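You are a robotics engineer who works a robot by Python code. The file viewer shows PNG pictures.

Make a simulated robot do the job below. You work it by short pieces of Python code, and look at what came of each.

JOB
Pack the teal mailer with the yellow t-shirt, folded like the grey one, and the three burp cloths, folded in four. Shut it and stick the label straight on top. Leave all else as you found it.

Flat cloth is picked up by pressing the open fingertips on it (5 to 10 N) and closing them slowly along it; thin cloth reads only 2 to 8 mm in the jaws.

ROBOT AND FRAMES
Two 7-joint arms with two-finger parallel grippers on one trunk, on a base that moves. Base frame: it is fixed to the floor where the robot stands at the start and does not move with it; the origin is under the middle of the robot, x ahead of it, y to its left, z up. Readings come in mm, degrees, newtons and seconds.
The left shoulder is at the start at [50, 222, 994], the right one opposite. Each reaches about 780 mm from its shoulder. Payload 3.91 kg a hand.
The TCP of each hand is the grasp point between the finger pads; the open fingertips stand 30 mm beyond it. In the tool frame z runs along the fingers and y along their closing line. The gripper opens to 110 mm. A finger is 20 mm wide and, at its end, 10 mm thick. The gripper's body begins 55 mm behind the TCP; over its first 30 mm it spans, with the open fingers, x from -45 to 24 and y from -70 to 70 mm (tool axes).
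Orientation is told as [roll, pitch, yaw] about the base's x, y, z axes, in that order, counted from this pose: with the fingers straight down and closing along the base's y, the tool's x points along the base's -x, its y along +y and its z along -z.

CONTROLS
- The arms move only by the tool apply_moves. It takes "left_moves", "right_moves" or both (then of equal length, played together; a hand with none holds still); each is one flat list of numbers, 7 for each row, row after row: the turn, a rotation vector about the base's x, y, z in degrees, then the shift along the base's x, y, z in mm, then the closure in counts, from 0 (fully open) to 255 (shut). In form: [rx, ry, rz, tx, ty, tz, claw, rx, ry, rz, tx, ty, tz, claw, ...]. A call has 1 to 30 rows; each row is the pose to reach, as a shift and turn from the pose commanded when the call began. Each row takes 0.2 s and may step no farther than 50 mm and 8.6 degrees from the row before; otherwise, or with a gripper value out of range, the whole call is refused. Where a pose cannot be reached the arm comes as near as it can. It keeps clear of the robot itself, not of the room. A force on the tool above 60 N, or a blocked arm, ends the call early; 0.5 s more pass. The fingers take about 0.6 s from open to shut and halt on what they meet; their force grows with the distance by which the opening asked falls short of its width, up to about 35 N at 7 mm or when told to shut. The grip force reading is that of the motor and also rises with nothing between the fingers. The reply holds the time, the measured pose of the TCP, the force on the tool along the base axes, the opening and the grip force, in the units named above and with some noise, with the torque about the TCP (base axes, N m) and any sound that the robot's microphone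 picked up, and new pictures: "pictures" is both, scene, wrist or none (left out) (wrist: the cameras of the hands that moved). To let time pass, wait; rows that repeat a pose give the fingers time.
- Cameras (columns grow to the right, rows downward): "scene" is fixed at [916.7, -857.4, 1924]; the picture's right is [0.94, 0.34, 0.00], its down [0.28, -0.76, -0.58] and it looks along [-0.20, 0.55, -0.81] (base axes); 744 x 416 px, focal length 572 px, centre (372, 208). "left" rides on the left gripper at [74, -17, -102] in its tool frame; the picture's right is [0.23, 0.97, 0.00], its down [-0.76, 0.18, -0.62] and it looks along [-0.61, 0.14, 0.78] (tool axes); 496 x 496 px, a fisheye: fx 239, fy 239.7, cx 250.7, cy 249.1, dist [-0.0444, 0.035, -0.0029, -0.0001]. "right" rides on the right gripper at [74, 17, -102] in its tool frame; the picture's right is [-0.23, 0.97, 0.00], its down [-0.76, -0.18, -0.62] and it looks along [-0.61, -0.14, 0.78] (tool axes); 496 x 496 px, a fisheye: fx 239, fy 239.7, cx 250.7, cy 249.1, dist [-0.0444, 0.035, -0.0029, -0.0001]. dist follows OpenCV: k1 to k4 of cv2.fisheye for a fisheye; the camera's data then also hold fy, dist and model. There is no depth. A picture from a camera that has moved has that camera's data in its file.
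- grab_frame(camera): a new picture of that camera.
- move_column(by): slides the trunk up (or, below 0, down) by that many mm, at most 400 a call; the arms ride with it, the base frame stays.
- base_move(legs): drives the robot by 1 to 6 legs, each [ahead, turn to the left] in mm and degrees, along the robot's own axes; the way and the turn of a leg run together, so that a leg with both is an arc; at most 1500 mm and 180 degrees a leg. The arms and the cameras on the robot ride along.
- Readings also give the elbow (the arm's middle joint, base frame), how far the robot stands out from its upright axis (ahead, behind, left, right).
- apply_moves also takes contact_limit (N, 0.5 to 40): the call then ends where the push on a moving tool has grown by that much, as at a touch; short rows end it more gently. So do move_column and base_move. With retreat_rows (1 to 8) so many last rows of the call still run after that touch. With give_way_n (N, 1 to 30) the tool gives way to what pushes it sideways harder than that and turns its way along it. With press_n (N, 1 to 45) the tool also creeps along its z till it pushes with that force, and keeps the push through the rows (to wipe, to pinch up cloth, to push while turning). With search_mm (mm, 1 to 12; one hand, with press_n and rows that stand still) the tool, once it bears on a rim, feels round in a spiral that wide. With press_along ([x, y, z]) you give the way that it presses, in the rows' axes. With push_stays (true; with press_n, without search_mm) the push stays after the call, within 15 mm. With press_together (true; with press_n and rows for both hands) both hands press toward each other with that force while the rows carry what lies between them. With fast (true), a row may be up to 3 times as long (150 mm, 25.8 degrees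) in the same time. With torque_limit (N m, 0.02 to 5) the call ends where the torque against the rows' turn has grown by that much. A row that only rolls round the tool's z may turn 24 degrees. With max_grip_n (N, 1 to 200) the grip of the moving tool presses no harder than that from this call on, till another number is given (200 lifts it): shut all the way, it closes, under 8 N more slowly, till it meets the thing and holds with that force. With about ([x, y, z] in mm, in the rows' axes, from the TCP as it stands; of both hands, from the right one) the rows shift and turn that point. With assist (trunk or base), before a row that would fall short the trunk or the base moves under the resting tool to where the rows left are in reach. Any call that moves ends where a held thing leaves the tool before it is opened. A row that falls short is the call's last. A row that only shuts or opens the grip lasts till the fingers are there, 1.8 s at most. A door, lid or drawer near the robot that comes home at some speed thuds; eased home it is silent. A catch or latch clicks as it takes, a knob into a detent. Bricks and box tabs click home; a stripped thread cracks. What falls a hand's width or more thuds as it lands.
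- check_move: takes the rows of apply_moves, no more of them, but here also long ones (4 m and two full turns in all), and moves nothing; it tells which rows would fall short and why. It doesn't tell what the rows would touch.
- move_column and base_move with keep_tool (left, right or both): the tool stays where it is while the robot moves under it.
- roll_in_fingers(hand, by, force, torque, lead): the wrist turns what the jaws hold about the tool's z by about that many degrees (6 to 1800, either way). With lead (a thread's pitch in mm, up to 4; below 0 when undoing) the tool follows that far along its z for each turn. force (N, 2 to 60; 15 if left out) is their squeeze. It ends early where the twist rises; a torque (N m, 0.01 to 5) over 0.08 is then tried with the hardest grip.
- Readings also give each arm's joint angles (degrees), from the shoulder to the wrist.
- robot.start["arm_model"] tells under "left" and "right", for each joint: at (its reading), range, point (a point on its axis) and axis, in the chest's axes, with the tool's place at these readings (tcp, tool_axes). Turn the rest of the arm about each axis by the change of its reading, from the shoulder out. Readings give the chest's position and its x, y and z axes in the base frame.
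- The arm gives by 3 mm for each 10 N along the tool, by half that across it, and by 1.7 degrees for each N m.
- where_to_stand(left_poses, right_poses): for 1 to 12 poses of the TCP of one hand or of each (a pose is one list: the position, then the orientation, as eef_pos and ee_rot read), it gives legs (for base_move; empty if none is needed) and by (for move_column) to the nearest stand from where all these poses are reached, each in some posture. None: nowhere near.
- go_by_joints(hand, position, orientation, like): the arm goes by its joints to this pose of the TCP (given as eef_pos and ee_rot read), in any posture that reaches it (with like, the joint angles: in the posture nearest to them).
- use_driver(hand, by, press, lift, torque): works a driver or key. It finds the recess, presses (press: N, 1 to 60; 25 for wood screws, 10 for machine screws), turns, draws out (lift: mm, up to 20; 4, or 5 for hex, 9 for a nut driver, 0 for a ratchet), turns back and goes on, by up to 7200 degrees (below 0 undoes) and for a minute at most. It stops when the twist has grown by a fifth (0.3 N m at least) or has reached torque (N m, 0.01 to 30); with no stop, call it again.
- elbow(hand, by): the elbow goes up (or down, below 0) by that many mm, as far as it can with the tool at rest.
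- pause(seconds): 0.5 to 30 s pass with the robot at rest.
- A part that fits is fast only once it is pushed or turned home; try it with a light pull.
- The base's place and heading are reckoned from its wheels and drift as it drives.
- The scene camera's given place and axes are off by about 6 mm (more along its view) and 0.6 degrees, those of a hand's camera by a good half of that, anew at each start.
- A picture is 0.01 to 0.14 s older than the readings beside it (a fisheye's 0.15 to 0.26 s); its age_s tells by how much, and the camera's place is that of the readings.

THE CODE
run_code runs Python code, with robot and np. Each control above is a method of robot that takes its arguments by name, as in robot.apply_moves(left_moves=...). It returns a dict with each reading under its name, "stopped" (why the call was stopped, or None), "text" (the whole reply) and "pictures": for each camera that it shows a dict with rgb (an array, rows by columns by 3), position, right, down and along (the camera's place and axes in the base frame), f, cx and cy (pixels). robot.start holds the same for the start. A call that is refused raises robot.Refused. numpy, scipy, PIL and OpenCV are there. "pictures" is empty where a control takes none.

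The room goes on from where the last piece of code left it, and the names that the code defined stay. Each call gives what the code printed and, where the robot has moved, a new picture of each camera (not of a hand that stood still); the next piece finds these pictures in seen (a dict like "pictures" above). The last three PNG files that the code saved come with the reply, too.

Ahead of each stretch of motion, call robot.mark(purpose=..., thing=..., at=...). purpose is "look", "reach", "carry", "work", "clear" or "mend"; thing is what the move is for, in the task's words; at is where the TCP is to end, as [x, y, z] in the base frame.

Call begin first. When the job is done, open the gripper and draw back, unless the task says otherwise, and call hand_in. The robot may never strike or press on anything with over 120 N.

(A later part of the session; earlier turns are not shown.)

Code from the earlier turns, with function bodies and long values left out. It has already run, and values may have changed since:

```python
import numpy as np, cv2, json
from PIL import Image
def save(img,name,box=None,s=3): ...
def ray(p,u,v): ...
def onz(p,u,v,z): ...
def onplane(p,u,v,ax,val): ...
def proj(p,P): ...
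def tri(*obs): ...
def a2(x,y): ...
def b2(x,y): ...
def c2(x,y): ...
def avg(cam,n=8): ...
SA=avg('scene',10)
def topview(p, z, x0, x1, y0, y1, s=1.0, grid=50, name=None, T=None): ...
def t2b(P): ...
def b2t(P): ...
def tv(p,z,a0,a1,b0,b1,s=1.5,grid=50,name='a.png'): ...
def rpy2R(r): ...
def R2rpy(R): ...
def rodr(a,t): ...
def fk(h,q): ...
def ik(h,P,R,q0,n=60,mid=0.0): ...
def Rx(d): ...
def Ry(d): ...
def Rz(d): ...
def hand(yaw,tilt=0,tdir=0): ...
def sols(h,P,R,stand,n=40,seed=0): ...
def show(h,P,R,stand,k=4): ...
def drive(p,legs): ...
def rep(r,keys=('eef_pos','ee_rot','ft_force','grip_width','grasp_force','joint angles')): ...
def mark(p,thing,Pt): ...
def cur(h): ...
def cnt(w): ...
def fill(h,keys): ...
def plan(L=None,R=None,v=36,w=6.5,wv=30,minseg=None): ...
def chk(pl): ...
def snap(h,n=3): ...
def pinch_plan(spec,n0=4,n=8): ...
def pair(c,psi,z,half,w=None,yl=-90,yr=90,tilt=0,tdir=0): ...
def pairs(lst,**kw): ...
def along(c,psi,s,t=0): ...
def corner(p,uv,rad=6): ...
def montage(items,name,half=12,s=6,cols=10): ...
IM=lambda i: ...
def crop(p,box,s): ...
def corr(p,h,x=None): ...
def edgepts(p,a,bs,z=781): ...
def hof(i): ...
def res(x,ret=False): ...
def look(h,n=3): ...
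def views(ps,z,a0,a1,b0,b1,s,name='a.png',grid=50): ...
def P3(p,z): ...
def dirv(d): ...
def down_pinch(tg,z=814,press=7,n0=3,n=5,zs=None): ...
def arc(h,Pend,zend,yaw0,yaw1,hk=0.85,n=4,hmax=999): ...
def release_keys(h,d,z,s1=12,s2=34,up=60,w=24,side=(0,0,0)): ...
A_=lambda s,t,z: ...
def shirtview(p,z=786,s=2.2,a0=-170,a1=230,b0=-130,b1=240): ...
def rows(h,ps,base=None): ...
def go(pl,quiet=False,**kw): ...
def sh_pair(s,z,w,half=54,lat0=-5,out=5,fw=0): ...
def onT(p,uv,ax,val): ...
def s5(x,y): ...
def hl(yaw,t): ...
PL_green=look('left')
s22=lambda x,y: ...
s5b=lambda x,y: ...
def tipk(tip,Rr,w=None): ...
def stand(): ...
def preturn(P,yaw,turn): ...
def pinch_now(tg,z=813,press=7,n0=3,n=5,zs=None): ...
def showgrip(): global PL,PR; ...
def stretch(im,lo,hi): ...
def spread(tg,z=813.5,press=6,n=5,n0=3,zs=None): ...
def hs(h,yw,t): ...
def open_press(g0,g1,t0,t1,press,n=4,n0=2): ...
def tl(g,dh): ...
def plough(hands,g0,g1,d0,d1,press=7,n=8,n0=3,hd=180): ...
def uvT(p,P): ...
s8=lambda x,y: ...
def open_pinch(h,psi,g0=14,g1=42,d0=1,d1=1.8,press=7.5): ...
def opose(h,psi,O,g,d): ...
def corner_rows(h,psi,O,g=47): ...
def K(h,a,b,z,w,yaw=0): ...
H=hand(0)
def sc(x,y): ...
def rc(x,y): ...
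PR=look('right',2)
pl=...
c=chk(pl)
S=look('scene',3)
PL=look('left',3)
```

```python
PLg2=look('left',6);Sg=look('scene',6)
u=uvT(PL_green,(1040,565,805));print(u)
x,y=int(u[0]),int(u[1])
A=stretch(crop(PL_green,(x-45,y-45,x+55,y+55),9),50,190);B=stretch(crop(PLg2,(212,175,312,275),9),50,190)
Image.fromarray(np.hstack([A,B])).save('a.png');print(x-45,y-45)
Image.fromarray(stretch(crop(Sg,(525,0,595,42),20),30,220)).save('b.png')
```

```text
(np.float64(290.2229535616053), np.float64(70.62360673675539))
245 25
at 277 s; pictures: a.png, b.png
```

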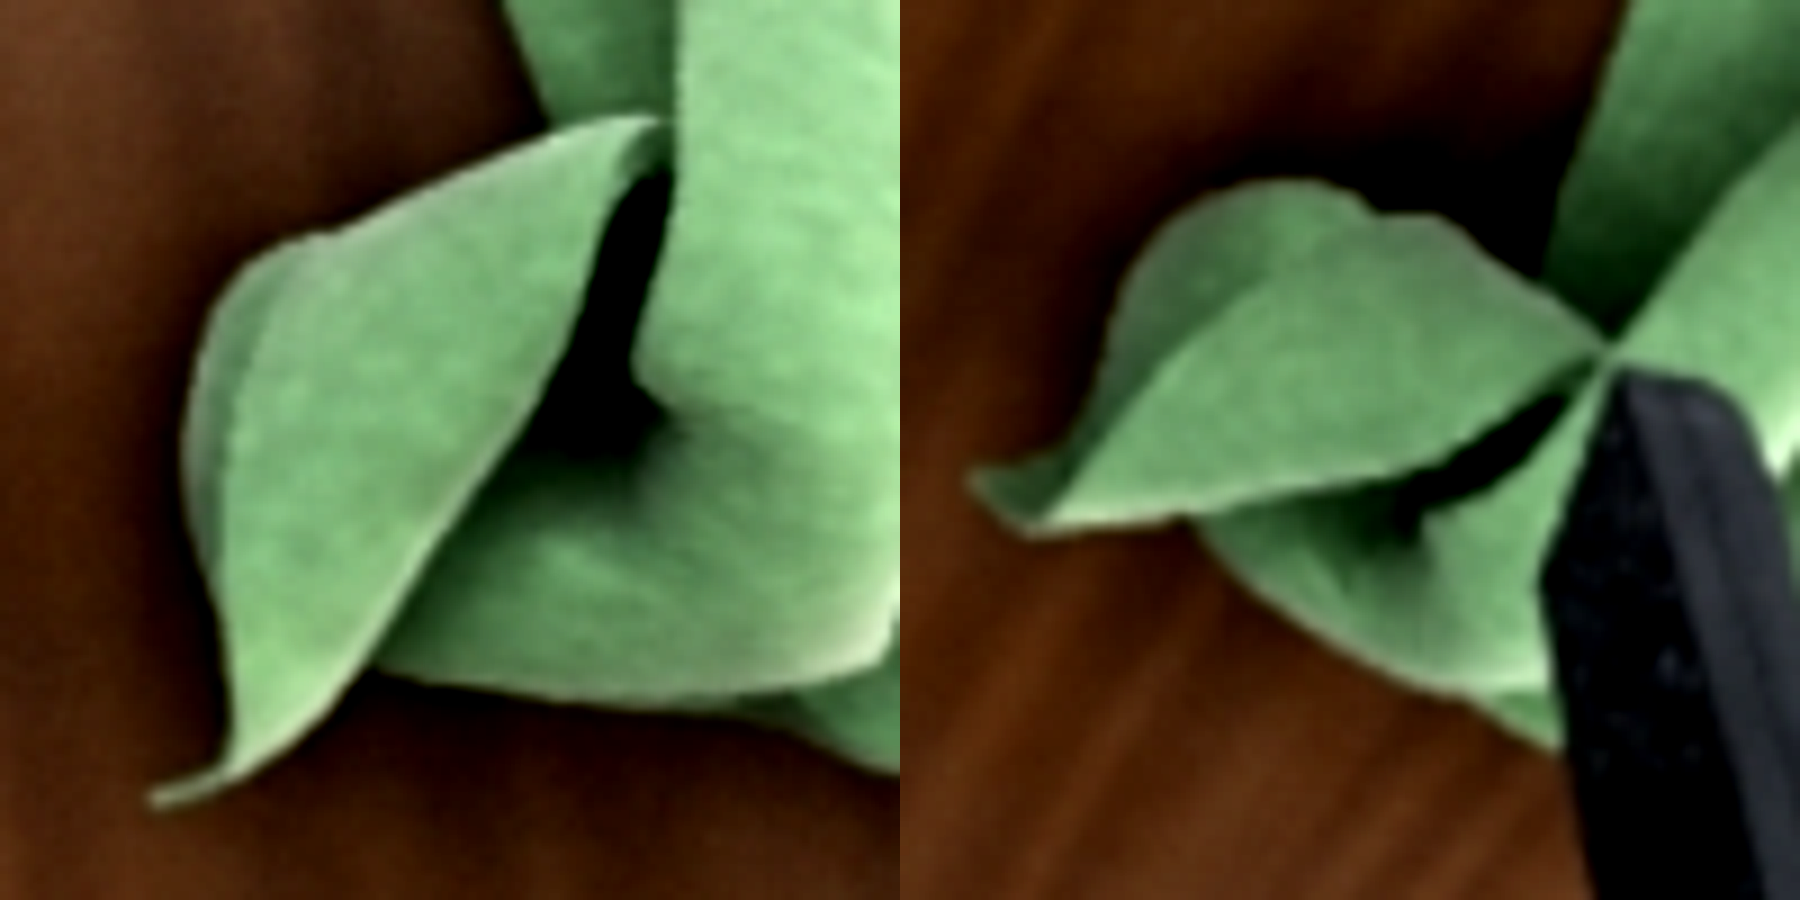

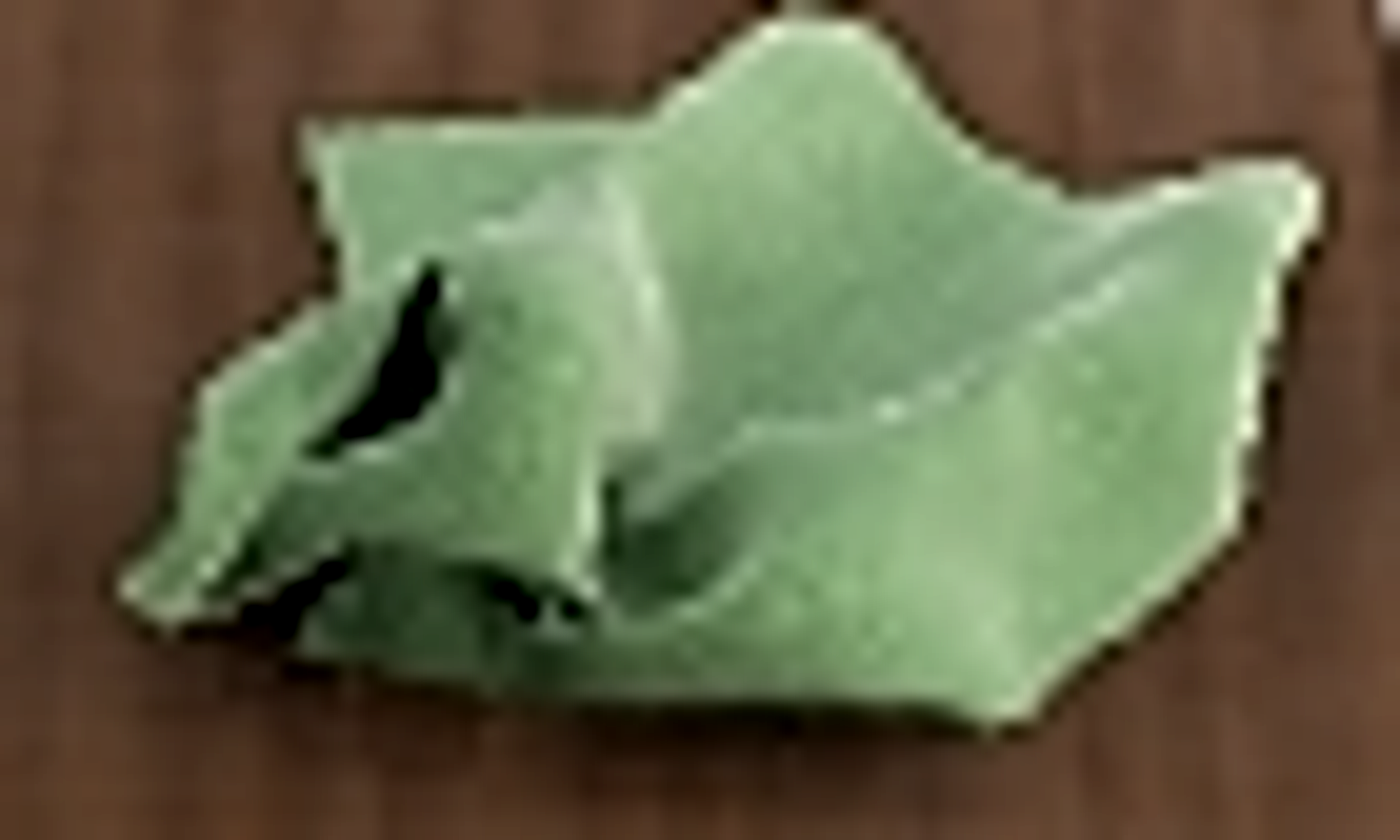

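```python
Image.fromarray(tv(PLg2,782,1030,1140,590,710,7,10,None)).save('a.png')
cA=np.array([1050.5,680.]);psA=100
O=P3(along(cA,psA,-8.5,-19),0);print(O,opose('left',psA,O+[0,0,783],44,3)[0])
pl=plan(L=[((1035,632,900),hand(-42),48),((1062,650,860),hand(-4),45),opose('left',psA,O+[0,0,798],44,3),opose('left',psA,O+[0,0,783],44,3)],v=28,w=7.5,minseg=[1,1,1,1.2])
c=chk(pl)
st=(436.6,267.5,-13.94,1128)
show('left',opose('left',psA,O+[0,0,781],44,3)[0],hand(10),st)
show('left',opose('left',psA,O+[0,0,781],44,3)[0],hand(10),(436.6,267.5,-13.94,1070))
show('left',(850,340,1140),hand(-90),st);show('left',(850,340,1140),hand(-90),(436.6,267.5,-13.94,1220))
```

```text
[1070.68735682  674.92844948    0.        ] [1074.19511522  655.03496302  814.24011568]
check 17 rows: every row is in reach
left [1074.  655.  812.] 19
    24 [  79.   44. -106.   26.  108.  -73.    4.] [ 800.  606. 1080.]
    24 [  81.   44. -115.   26.  116.  -71.    3.] [ 802.  604. 1086.]
    24 [ 65.  41. -44.  26.  57. -84.   2.] [ 793.  600. 1041.]
    24 [ 61.  36. -15.  26.  30. -89.  -2.] [ 795.  584. 1026.]
left [1074.  655.  812.] 27
    33 [  88.   49. -107.   35.  105.  -78.    9.] [ 792.  628. 1057.]
    33 [  85.   50. -100.   35.   99.  -80.    9.] [ 790.  630. 1050.]
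    33 [  88.   16.  108.   35. -103.  -79.  -26.] [ 835.  502. 1055.]
    33 [  85.   50. -100.   35.   99.  -80.    9.] [ 791.  629. 1050.]
left [ 850  340 1140] 19
    21 [ 137.   41. -111.  104.  126.  -94.  -19.] [ 743.  606. 1298.]
    18 [ 151.   35. -129.  104.  -44.   85.  153.] [ 708.  591. 1342.]
    18 [ 132.   42. -104.  104.  123.  -97.  -16.] [ 754.  608. 1282.]
    17 [ 132.   42. -104.  104.  123.  -98.  -16.] [ 755.  608. 1280.]
left [ 850  340 1140] 20
    31 [ 129.   43. -116.  113.  117.  -83.  -14.] [ 762.  613. 1358.]
    27 [ 133.   42. -120.  113.  119.  -80.  -16.] [ 755.  610. 1371.]
    21 [ 138.   40. -126.  113.  122.  -76.  -18.] [ 746.  603. 1389.]
    20 [112.  47. -94. 113. 108. -95.  -9.] [ 785.  620. 1299.]
at 277 s; pictures: scene, a.png
```

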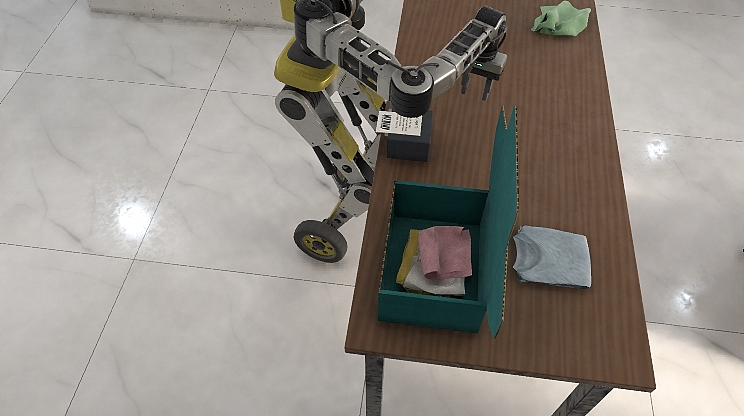

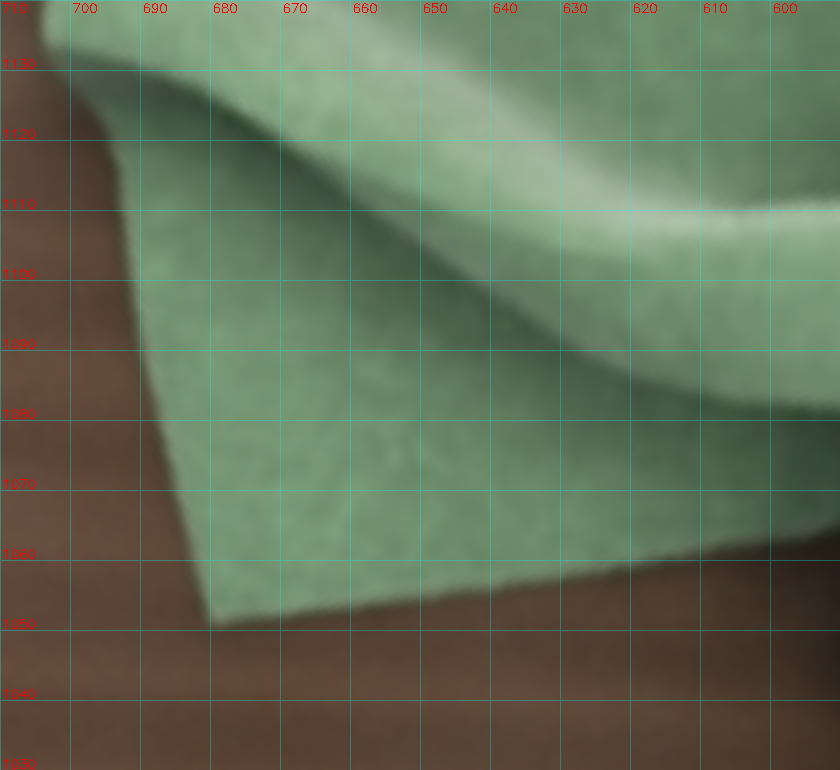

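```python
psA=95;O=np.array([1067.5,677,0])
pl=plan(L=[((1032,632,900),hand(-42),46),((1056,650,860),hand(-6),43),opose('left',psA,O+[-3,0,800],43,3),opose('left',psA,O+[0,0,783.5],43,3)],v=30,w=7.8,minseg=[1,1,1,1.3])
mark('reach','green burp cloth',O+[0,0,812])
r=go(pl)
PL=look('left',2)
Image.fromarray(np.hstack([tv(PL,782,1020,1140,590,710,6,10,None),np.array(Image.fromarray(PL['rgb']).crop((150,130,350,330)).resize((720,720),Image.BICUBIC))])).save('a.png')
```

```text
t 279.8 stopped None base [368.7, 355.3, -1.5] chest [370.7, 354.3, 1124.9]
   left T [1069.9  656.6  814.9] F [-0.6 -0.1  0.9] w 44.2 g 0.1 q [ 73.  48. -80.  30.  91. -78.  -1.] el [ 790.  623. 1064.]
   right T [824.5  94.8 929.9] F [-2.7 -0.4  0.8] w 45.9 g 0.0 q [ 86.  28. -87. 103.  88. -92. -11.] el [ 666. -146. 1110.]
   > left joints allow a turn about the tool's z of: [170.0, -170.0] | stops so far: 1
at 280 s; pictures: scene, left, a.png
```

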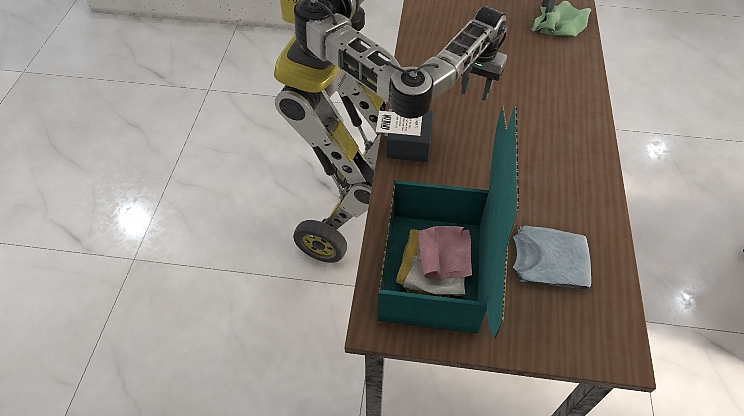

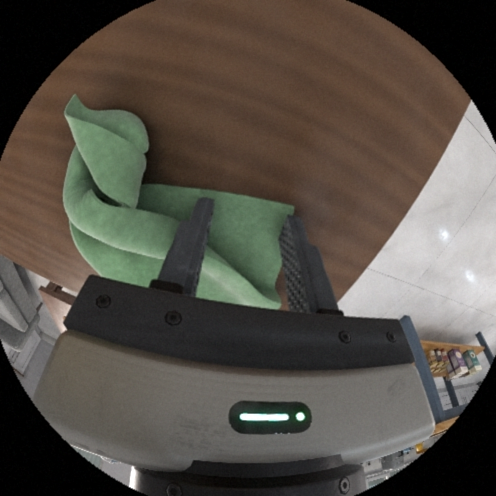

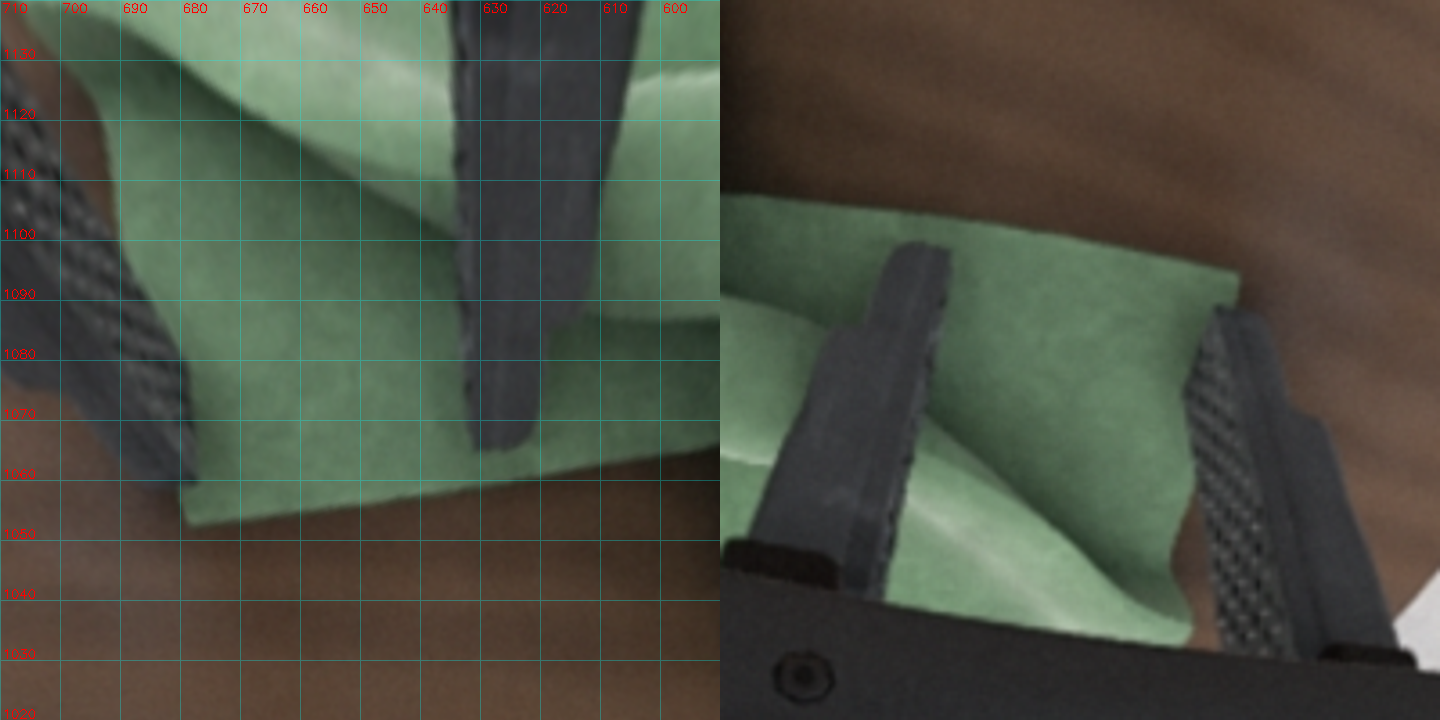

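```python
O=np.array([1069.,674.8,0])
r=go({'left':corner_rows('left',psA,O,43)},press_n=8)
PL=look('left',2)
Image.fromarray(crop(PL,(130,130,350,310),6)).save('a.png')
```

```text
t 282.5 stopped None base [368.7, 355.3, -1.5] chest [370.1, 353.7, 1125.0]
   left T [1069.2  673.1  811.5] F [-0.3 -3.2  8.4] w 2.0 g 35.0 q [ 72.  47. -81.  27.  88. -77.  -2.] el [ 792.  618. 1063.]
   right T [824.4  94.2 930.3] F [-1.9 -0.5  0.8] w 45.9 g 0.0 q [ 87.  28. -87. 103.  88. -92. -11.] el [ 666. -146. 1110.]
   > left joints allow a turn about the tool's z of: [170.0, -170.0] | stops so far: 1
at 283 s; pictures: scene, left, a.png
```

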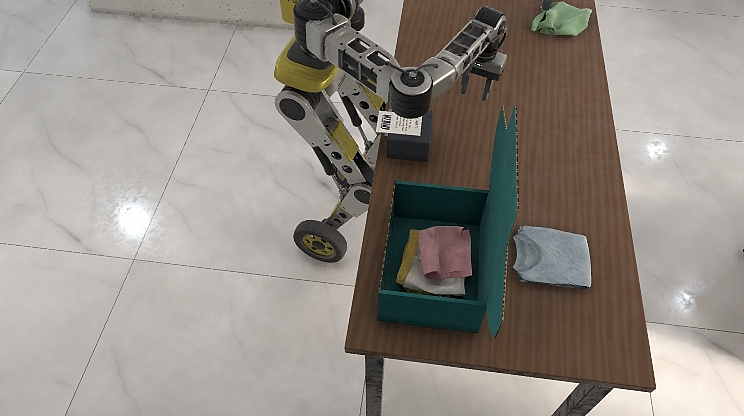

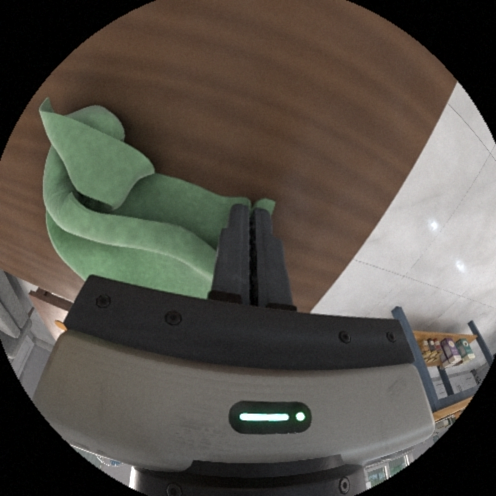

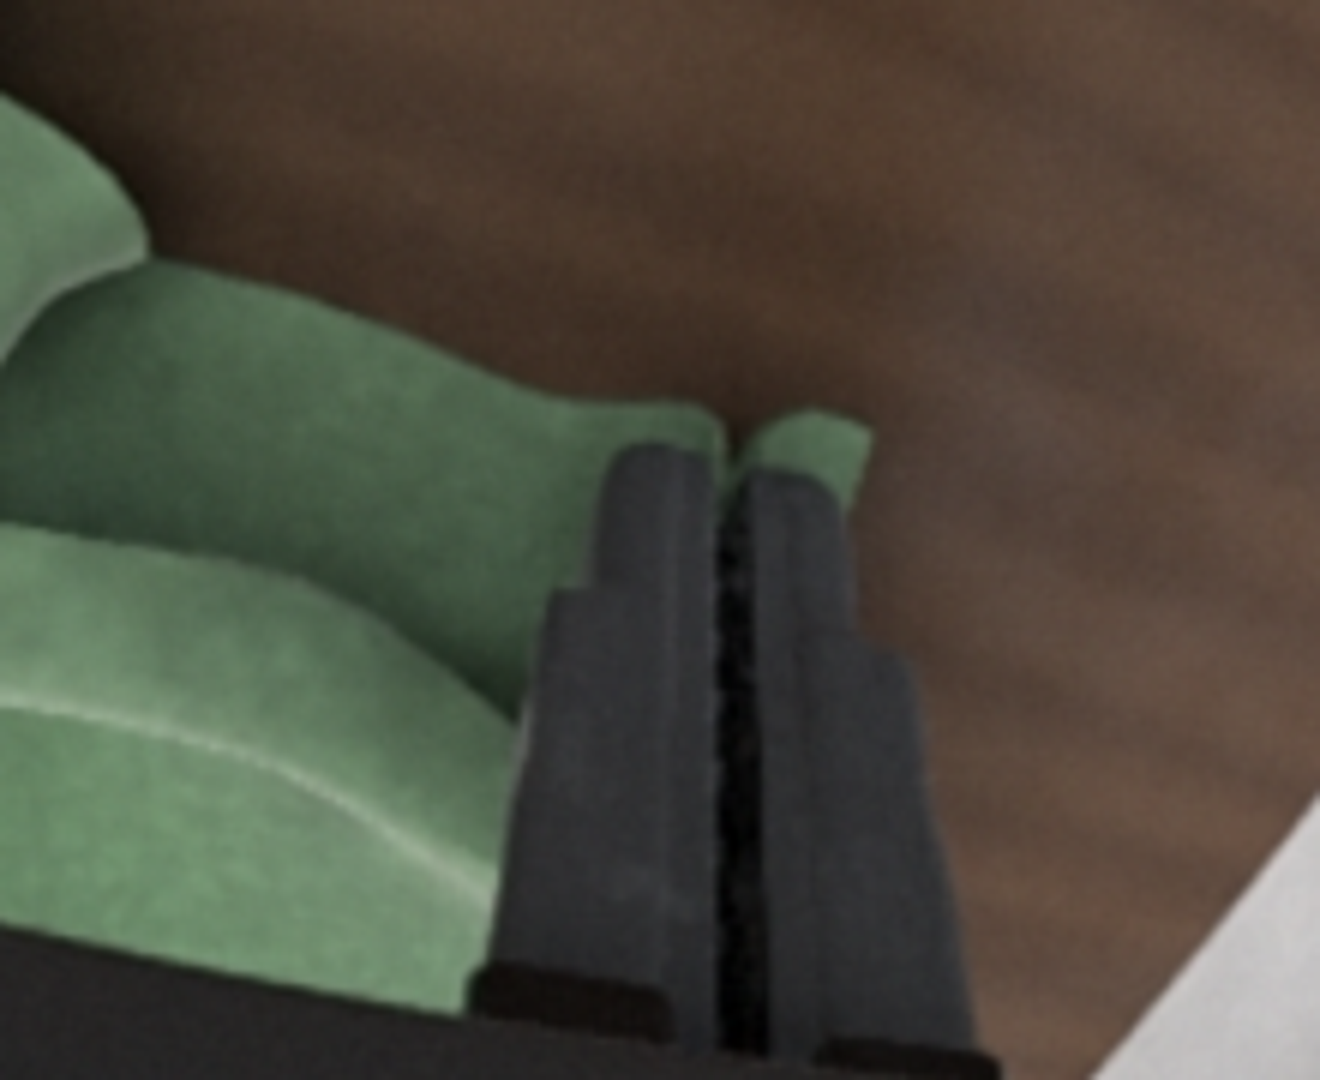

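```python
pl=plan(L=[((1062,669,855),hand(2),0),((1025,635,955),hand(-18),0),((955,530,1065),hand(-52),0),((893,405,1124),hand(-82),0),((878,352,1136),hand(-90),0)],
        R=[((827,97,931),hand(73,2,90),46),((835,104,935),hand(78,11,90),50),((848,116,942),hand(84,25,90),56),((860,128,947),hand(89,37,90),60),((864,132,948),hand(90,40,90),60)],v=32,w=6.5)
c=chk(pl)
if c.get('every row is in reach') is not None:
    mark('carry','green burp cloth',(878,352,1136))
    r=go(pl)
    S=look('scene',1);PL=look('left',1);PR=look('right',1)
    save(S['rgb'],'a.png',box=(440,0,580,130),s=7)
```

```text
check 18 rows: every row is in reach
t 286.6 stopped None base [368.7, 355.3, -1.5] chest [370.7, 354.4, 1124.8]
   left T [ 877.2  354.3 1135. ] F [0.2 2.1 0.8] w 2.0 g 35.2 q [ 122.   44.  -93.  100.  116. -105.  -18.] el [ 776.  610. 1244.]
   right T [864.1 132.5 947.4] F [-2.7 -1.   2.1] w 59.4 g 0.1 q [ 72.  33. -72.  93. 106. -72. -51.] el [ 638. -165. 1053.]
   > left joints allow a turn about the tool's z of: [150.0, -210.0] | right joints allow a turn about the tool's z of: [250.0, -120.0] | stops so far: 1
at 288 s; pictures: scene, right, left, a.png
```

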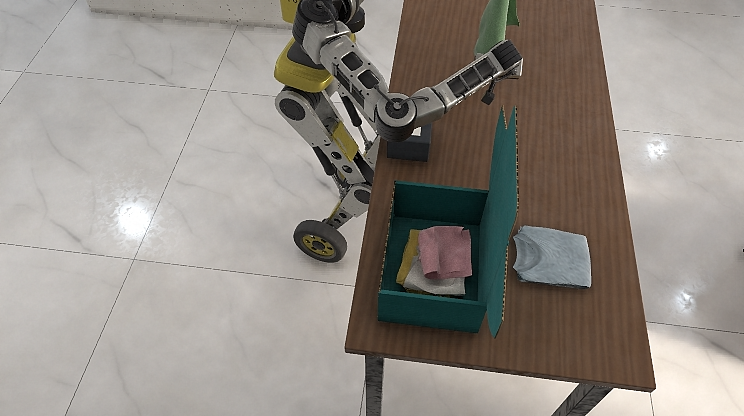

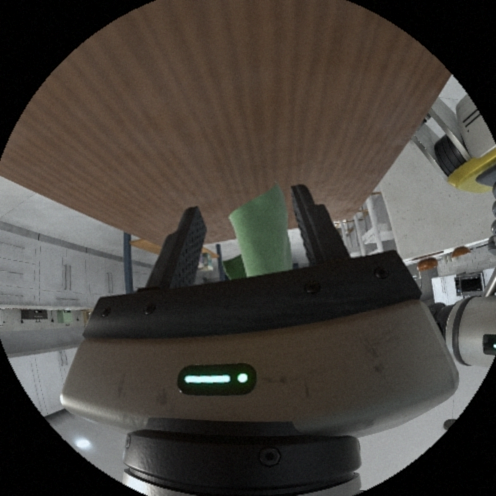

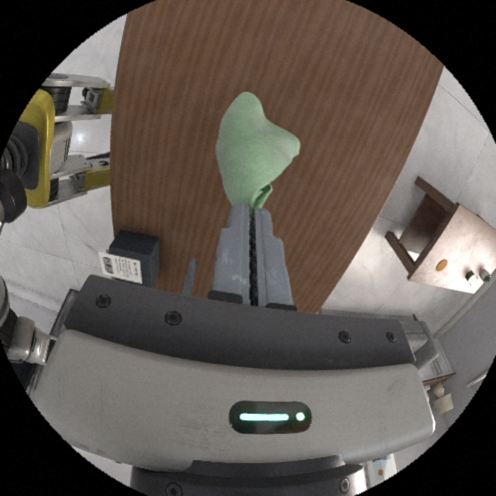

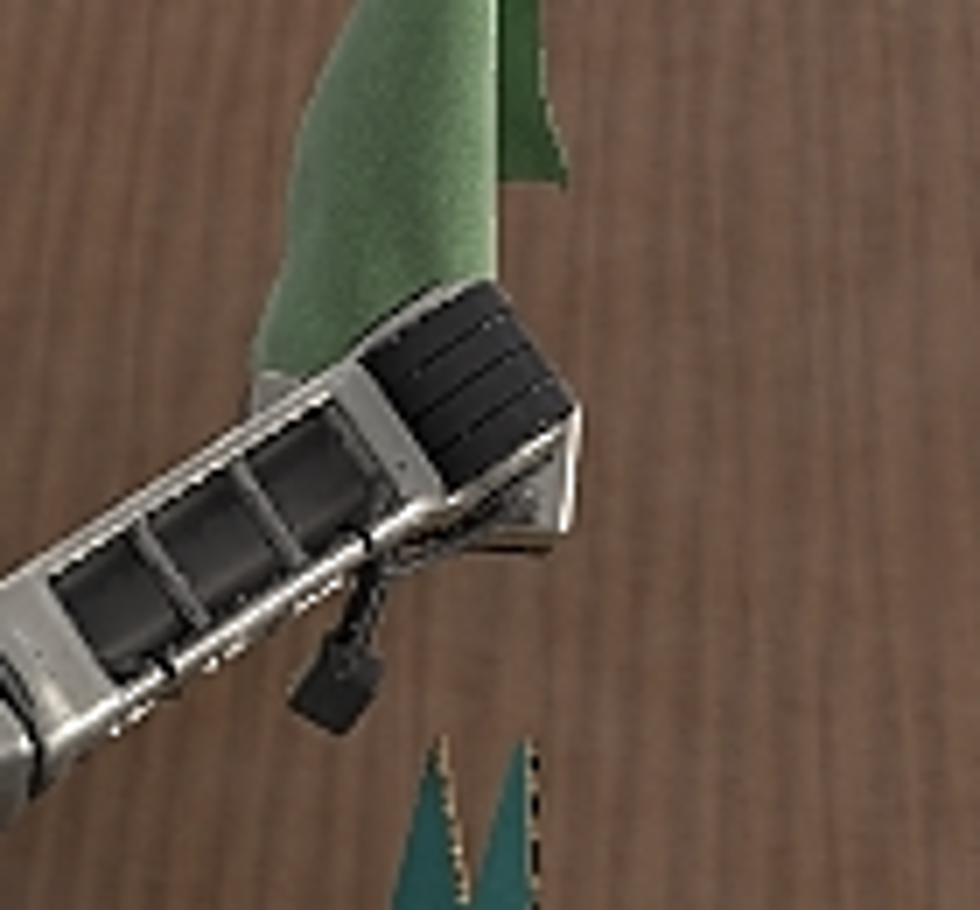

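```python
S=look('scene',2);PL=look('left',2);PR=look('right',2)
Image.fromarray(np.hstack([stretch(crop(PL,(195,80,315,220),7),40,210),stretch(crop(PR,(195,160,315,300),7),10,150)])).save('a.png')
Image.fromarray(stretch(crop(S,(465,0,535,65),14),10,180)).save('b.png')
```

```text
at 294 s; pictures: a.png, b.png
```

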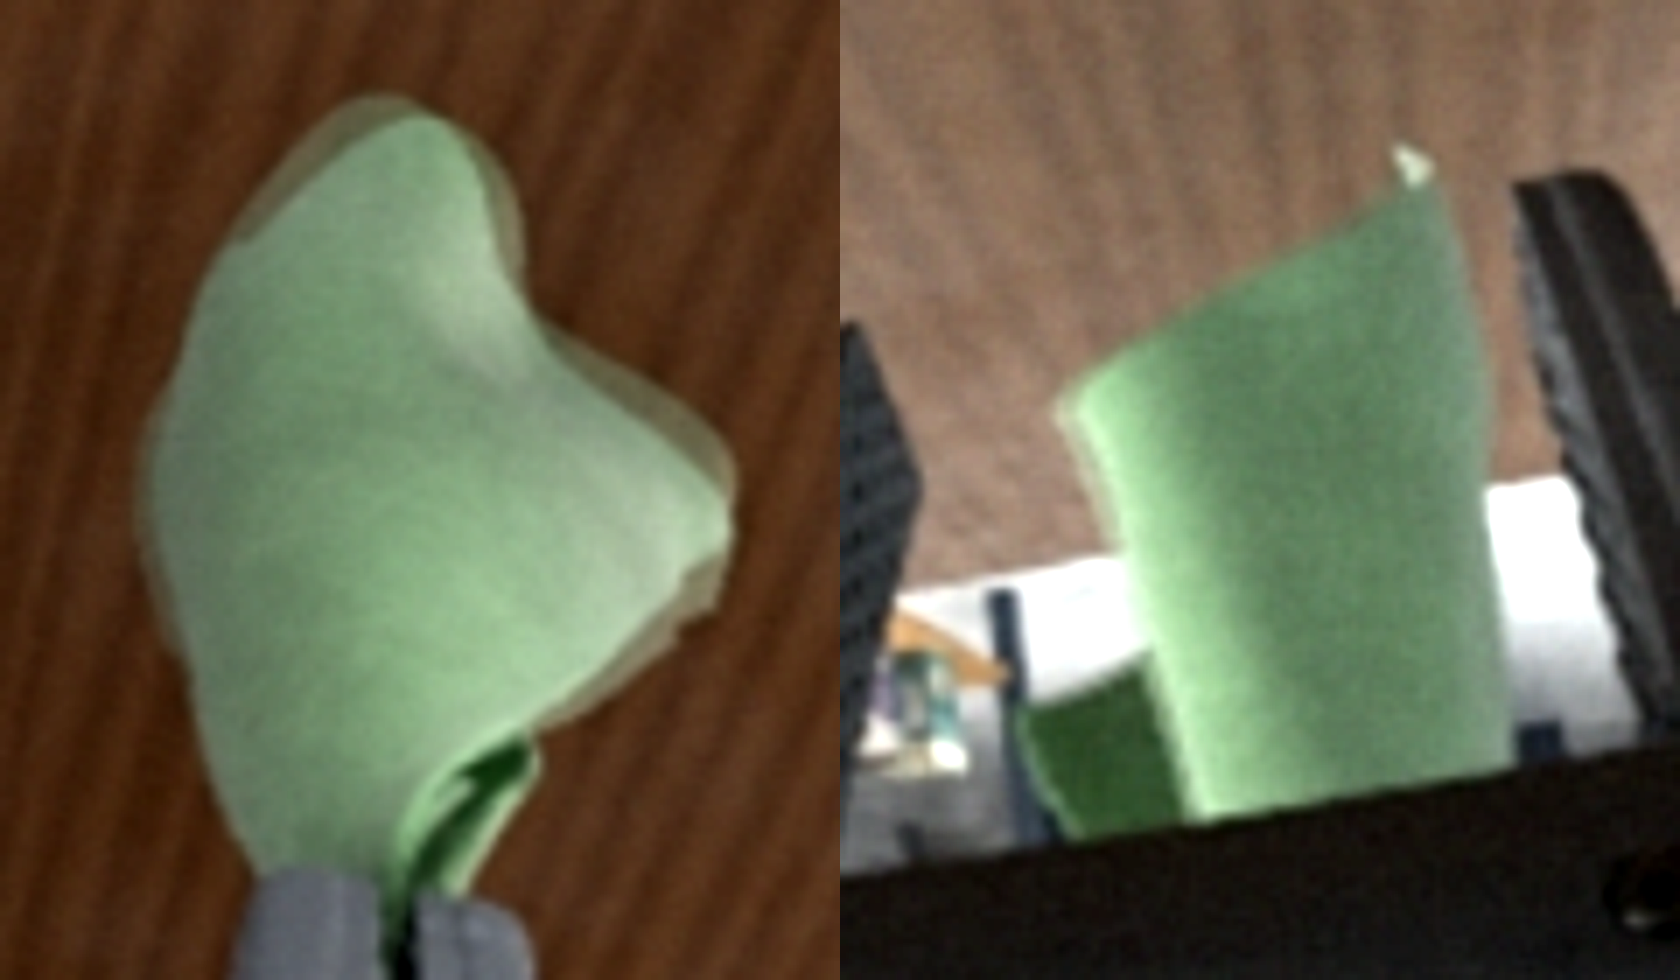

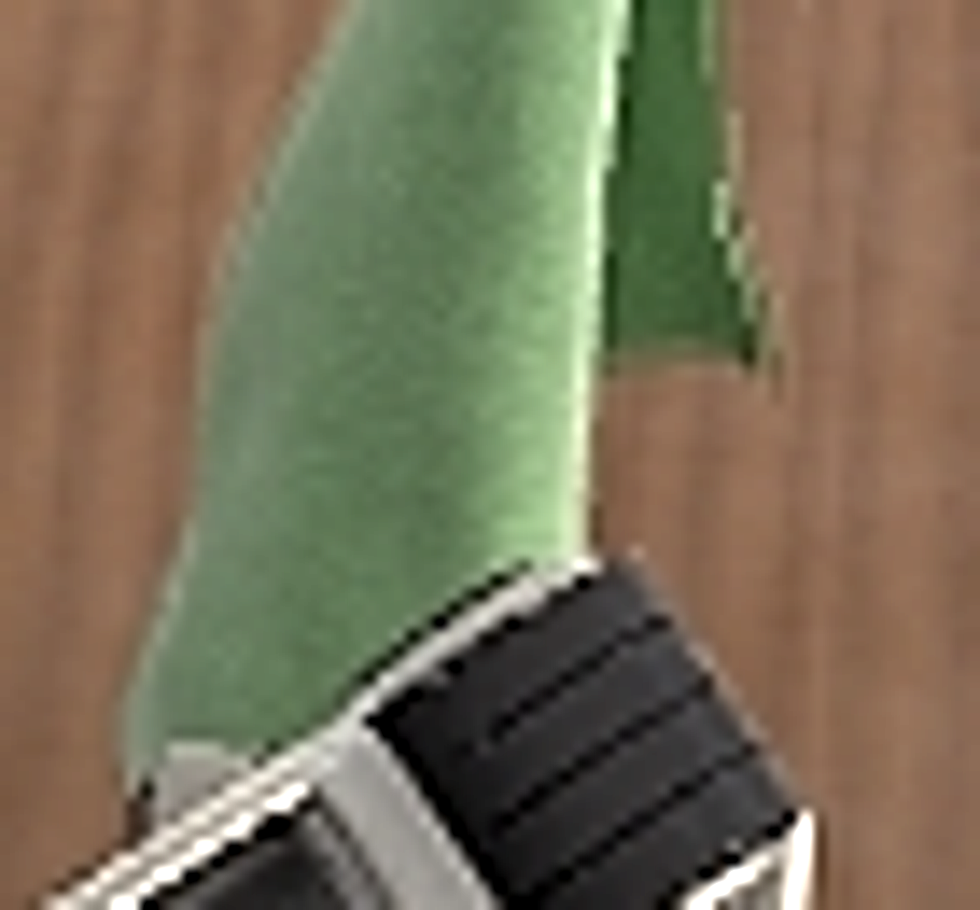

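```python
X,e=tri((S,519,26),(PR,220,261));print(b2t(X).round(),e)
X,e=tri((S,474,54),(PR,276,181));print(b2t(X).round(),e)
pl=plan(L=[((865,346,1145),hand(-120),0),((840,334,1160),hand(-175),0),((822,326,1168),hand(-222),0)],
        R=[((868,145,950),hand(96,50,96),56),((874,178,955),hand(107,68,107),48),((877,203,958),hand(115,80,115),44)],v=32,w=8)
c=chk(pl)
o=sols('right',(877,203,958),hand(115,80,115),st)
for m,q,e_ in o[:6]: print(round(m),q.round(),e_.round())
```

```text
[947. 376. 915.] [2.0, 2.0]
[837. 413. 776.] [0.8, 0.8]
check 20 rows: every row is in reach
30 [  84.   12. -110.   53.   -0.   85.   70.] [ 706.  -71. 1090.]
30 [  82.   12. -107.   53.   -4.   85.   72.] [ 704.  -73. 1083.]
30 [  87.   11. -116.   53.    5.   85.   67.] [ 709.  -67. 1101.]
30 [ 79.  13. -98.  53. -11.  85.  75.] [ 700.  -76. 1068.]
27 [ 71.  13. -80.  53. -28.  88.  83.] [ 691.  -73. 1033.]
23 [ 65.  11. -67.  53. -40.  92.  88.] [ 685.  -64. 1009.]
at 294 s; pictures: scene
```

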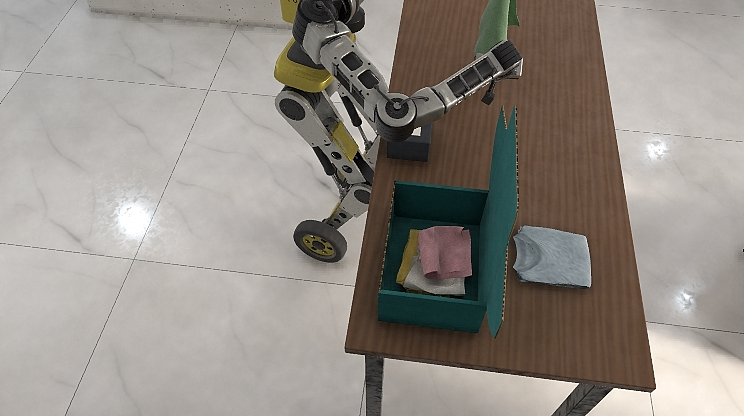

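```python
mark('reach','green burp cloth',(877,203,958))
r=go(pl)
S=look('scene',1);PL=look('left',1);PR=look('right',1)
Image.fromarray(np.hstack([stretch(crop(PL,(170,70,330,230),6),40,210),stretch(crop(PR,(160,120,340,280),6),10,150)])).save('a.png')
Image.fromarray(stretch(crop(S,(440,0,540,80),11),10,180)).save('b.png')
```

```text
t 298.6 stopped None base [368.7, 355.3, -1.5] chest [370.8, 354.4, 1125.1]
   left T [ 821.8  325.6 1168. ] F [ 0.1  4.4 -0.6] w 1.7 g 34.9 q [ 125.   40.  -87.  104.  123. -107. -138.] el [ 775.  594. 1263.]
   right T [877.2 203.1 958. ] F [-3.4 -0.1  2. ] w 44.2 g 0.0 q [ 62.  10. -59.  54. 133. -94. -89.] el [682. -58. 994.]
   > left joints allow a turn about the tool's z of: [30.0, -340.0] | right joints allow a turn about the tool's z of: [270.0, -90.0] | stops so far: 1
at 300 s; pictures: scene, right, left, b.png
```

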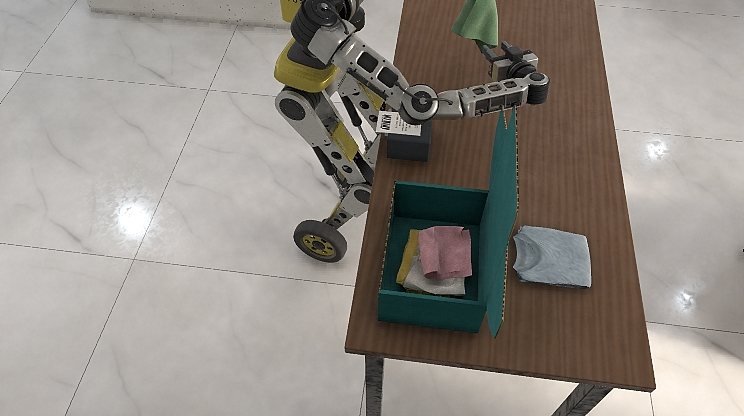

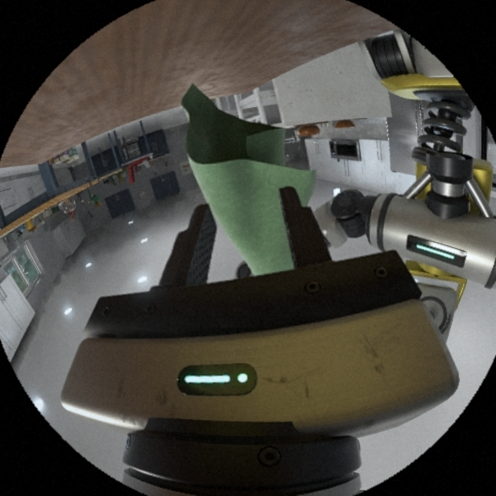

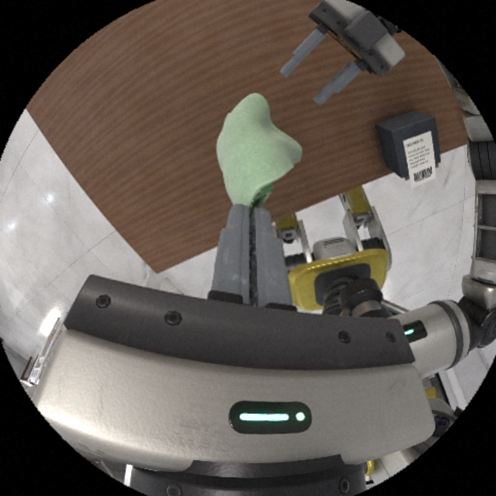

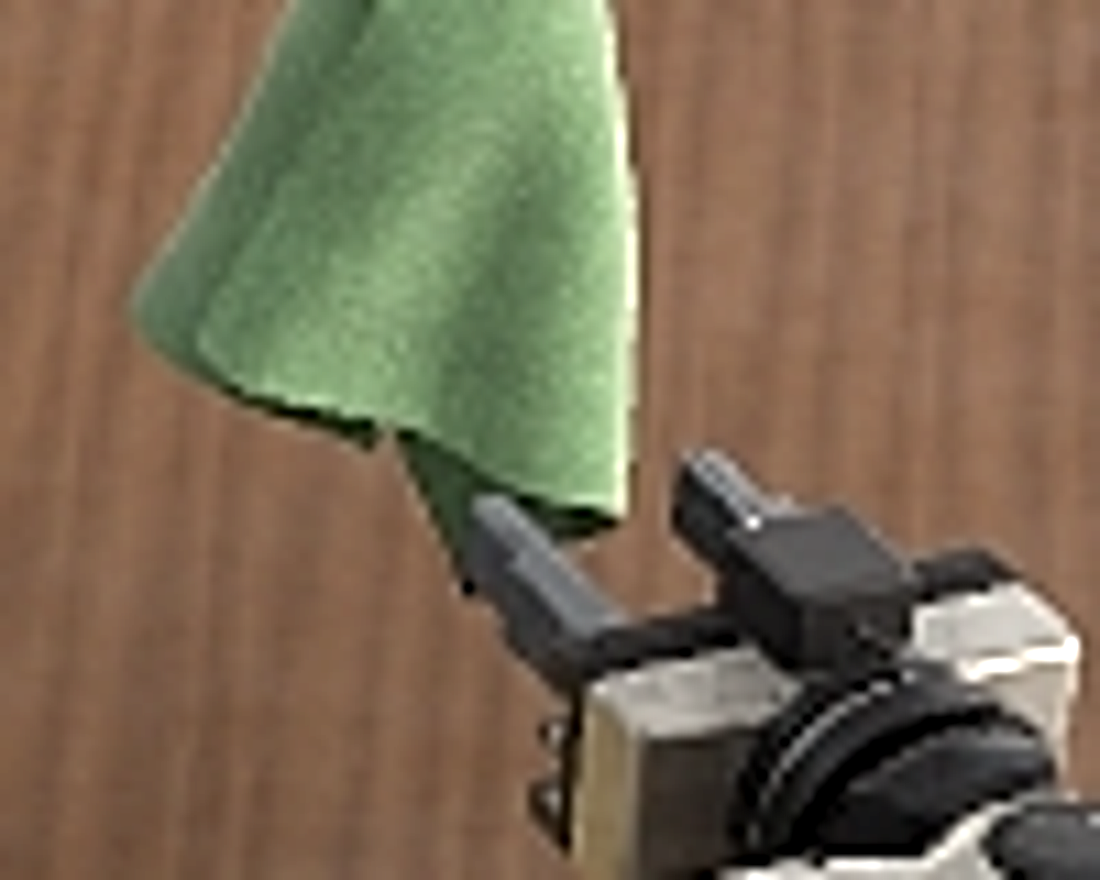

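```python
S=look('scene',1);PR=look('right',1);PL=look('left',1)
im=PR['rgb'].astype(float); im=(np.clip(im/160,0,1)**0.6*255).astype(np.uint8)
Image.fromarray(im[70:290,160:340]).resize((1080,1320),Image.BICUBIC).rotate(180).save('a.png')
Image.fromarray(stretch(crop(S,(440,0,540,80),11),10,180)).save('b.png')
Image.fromarray(stretch(crop(PL,(190,80,330,230),7),40,210)).save('c.png')
```

```text
at 302 s; pictures: a.png, b.png, c.png
```

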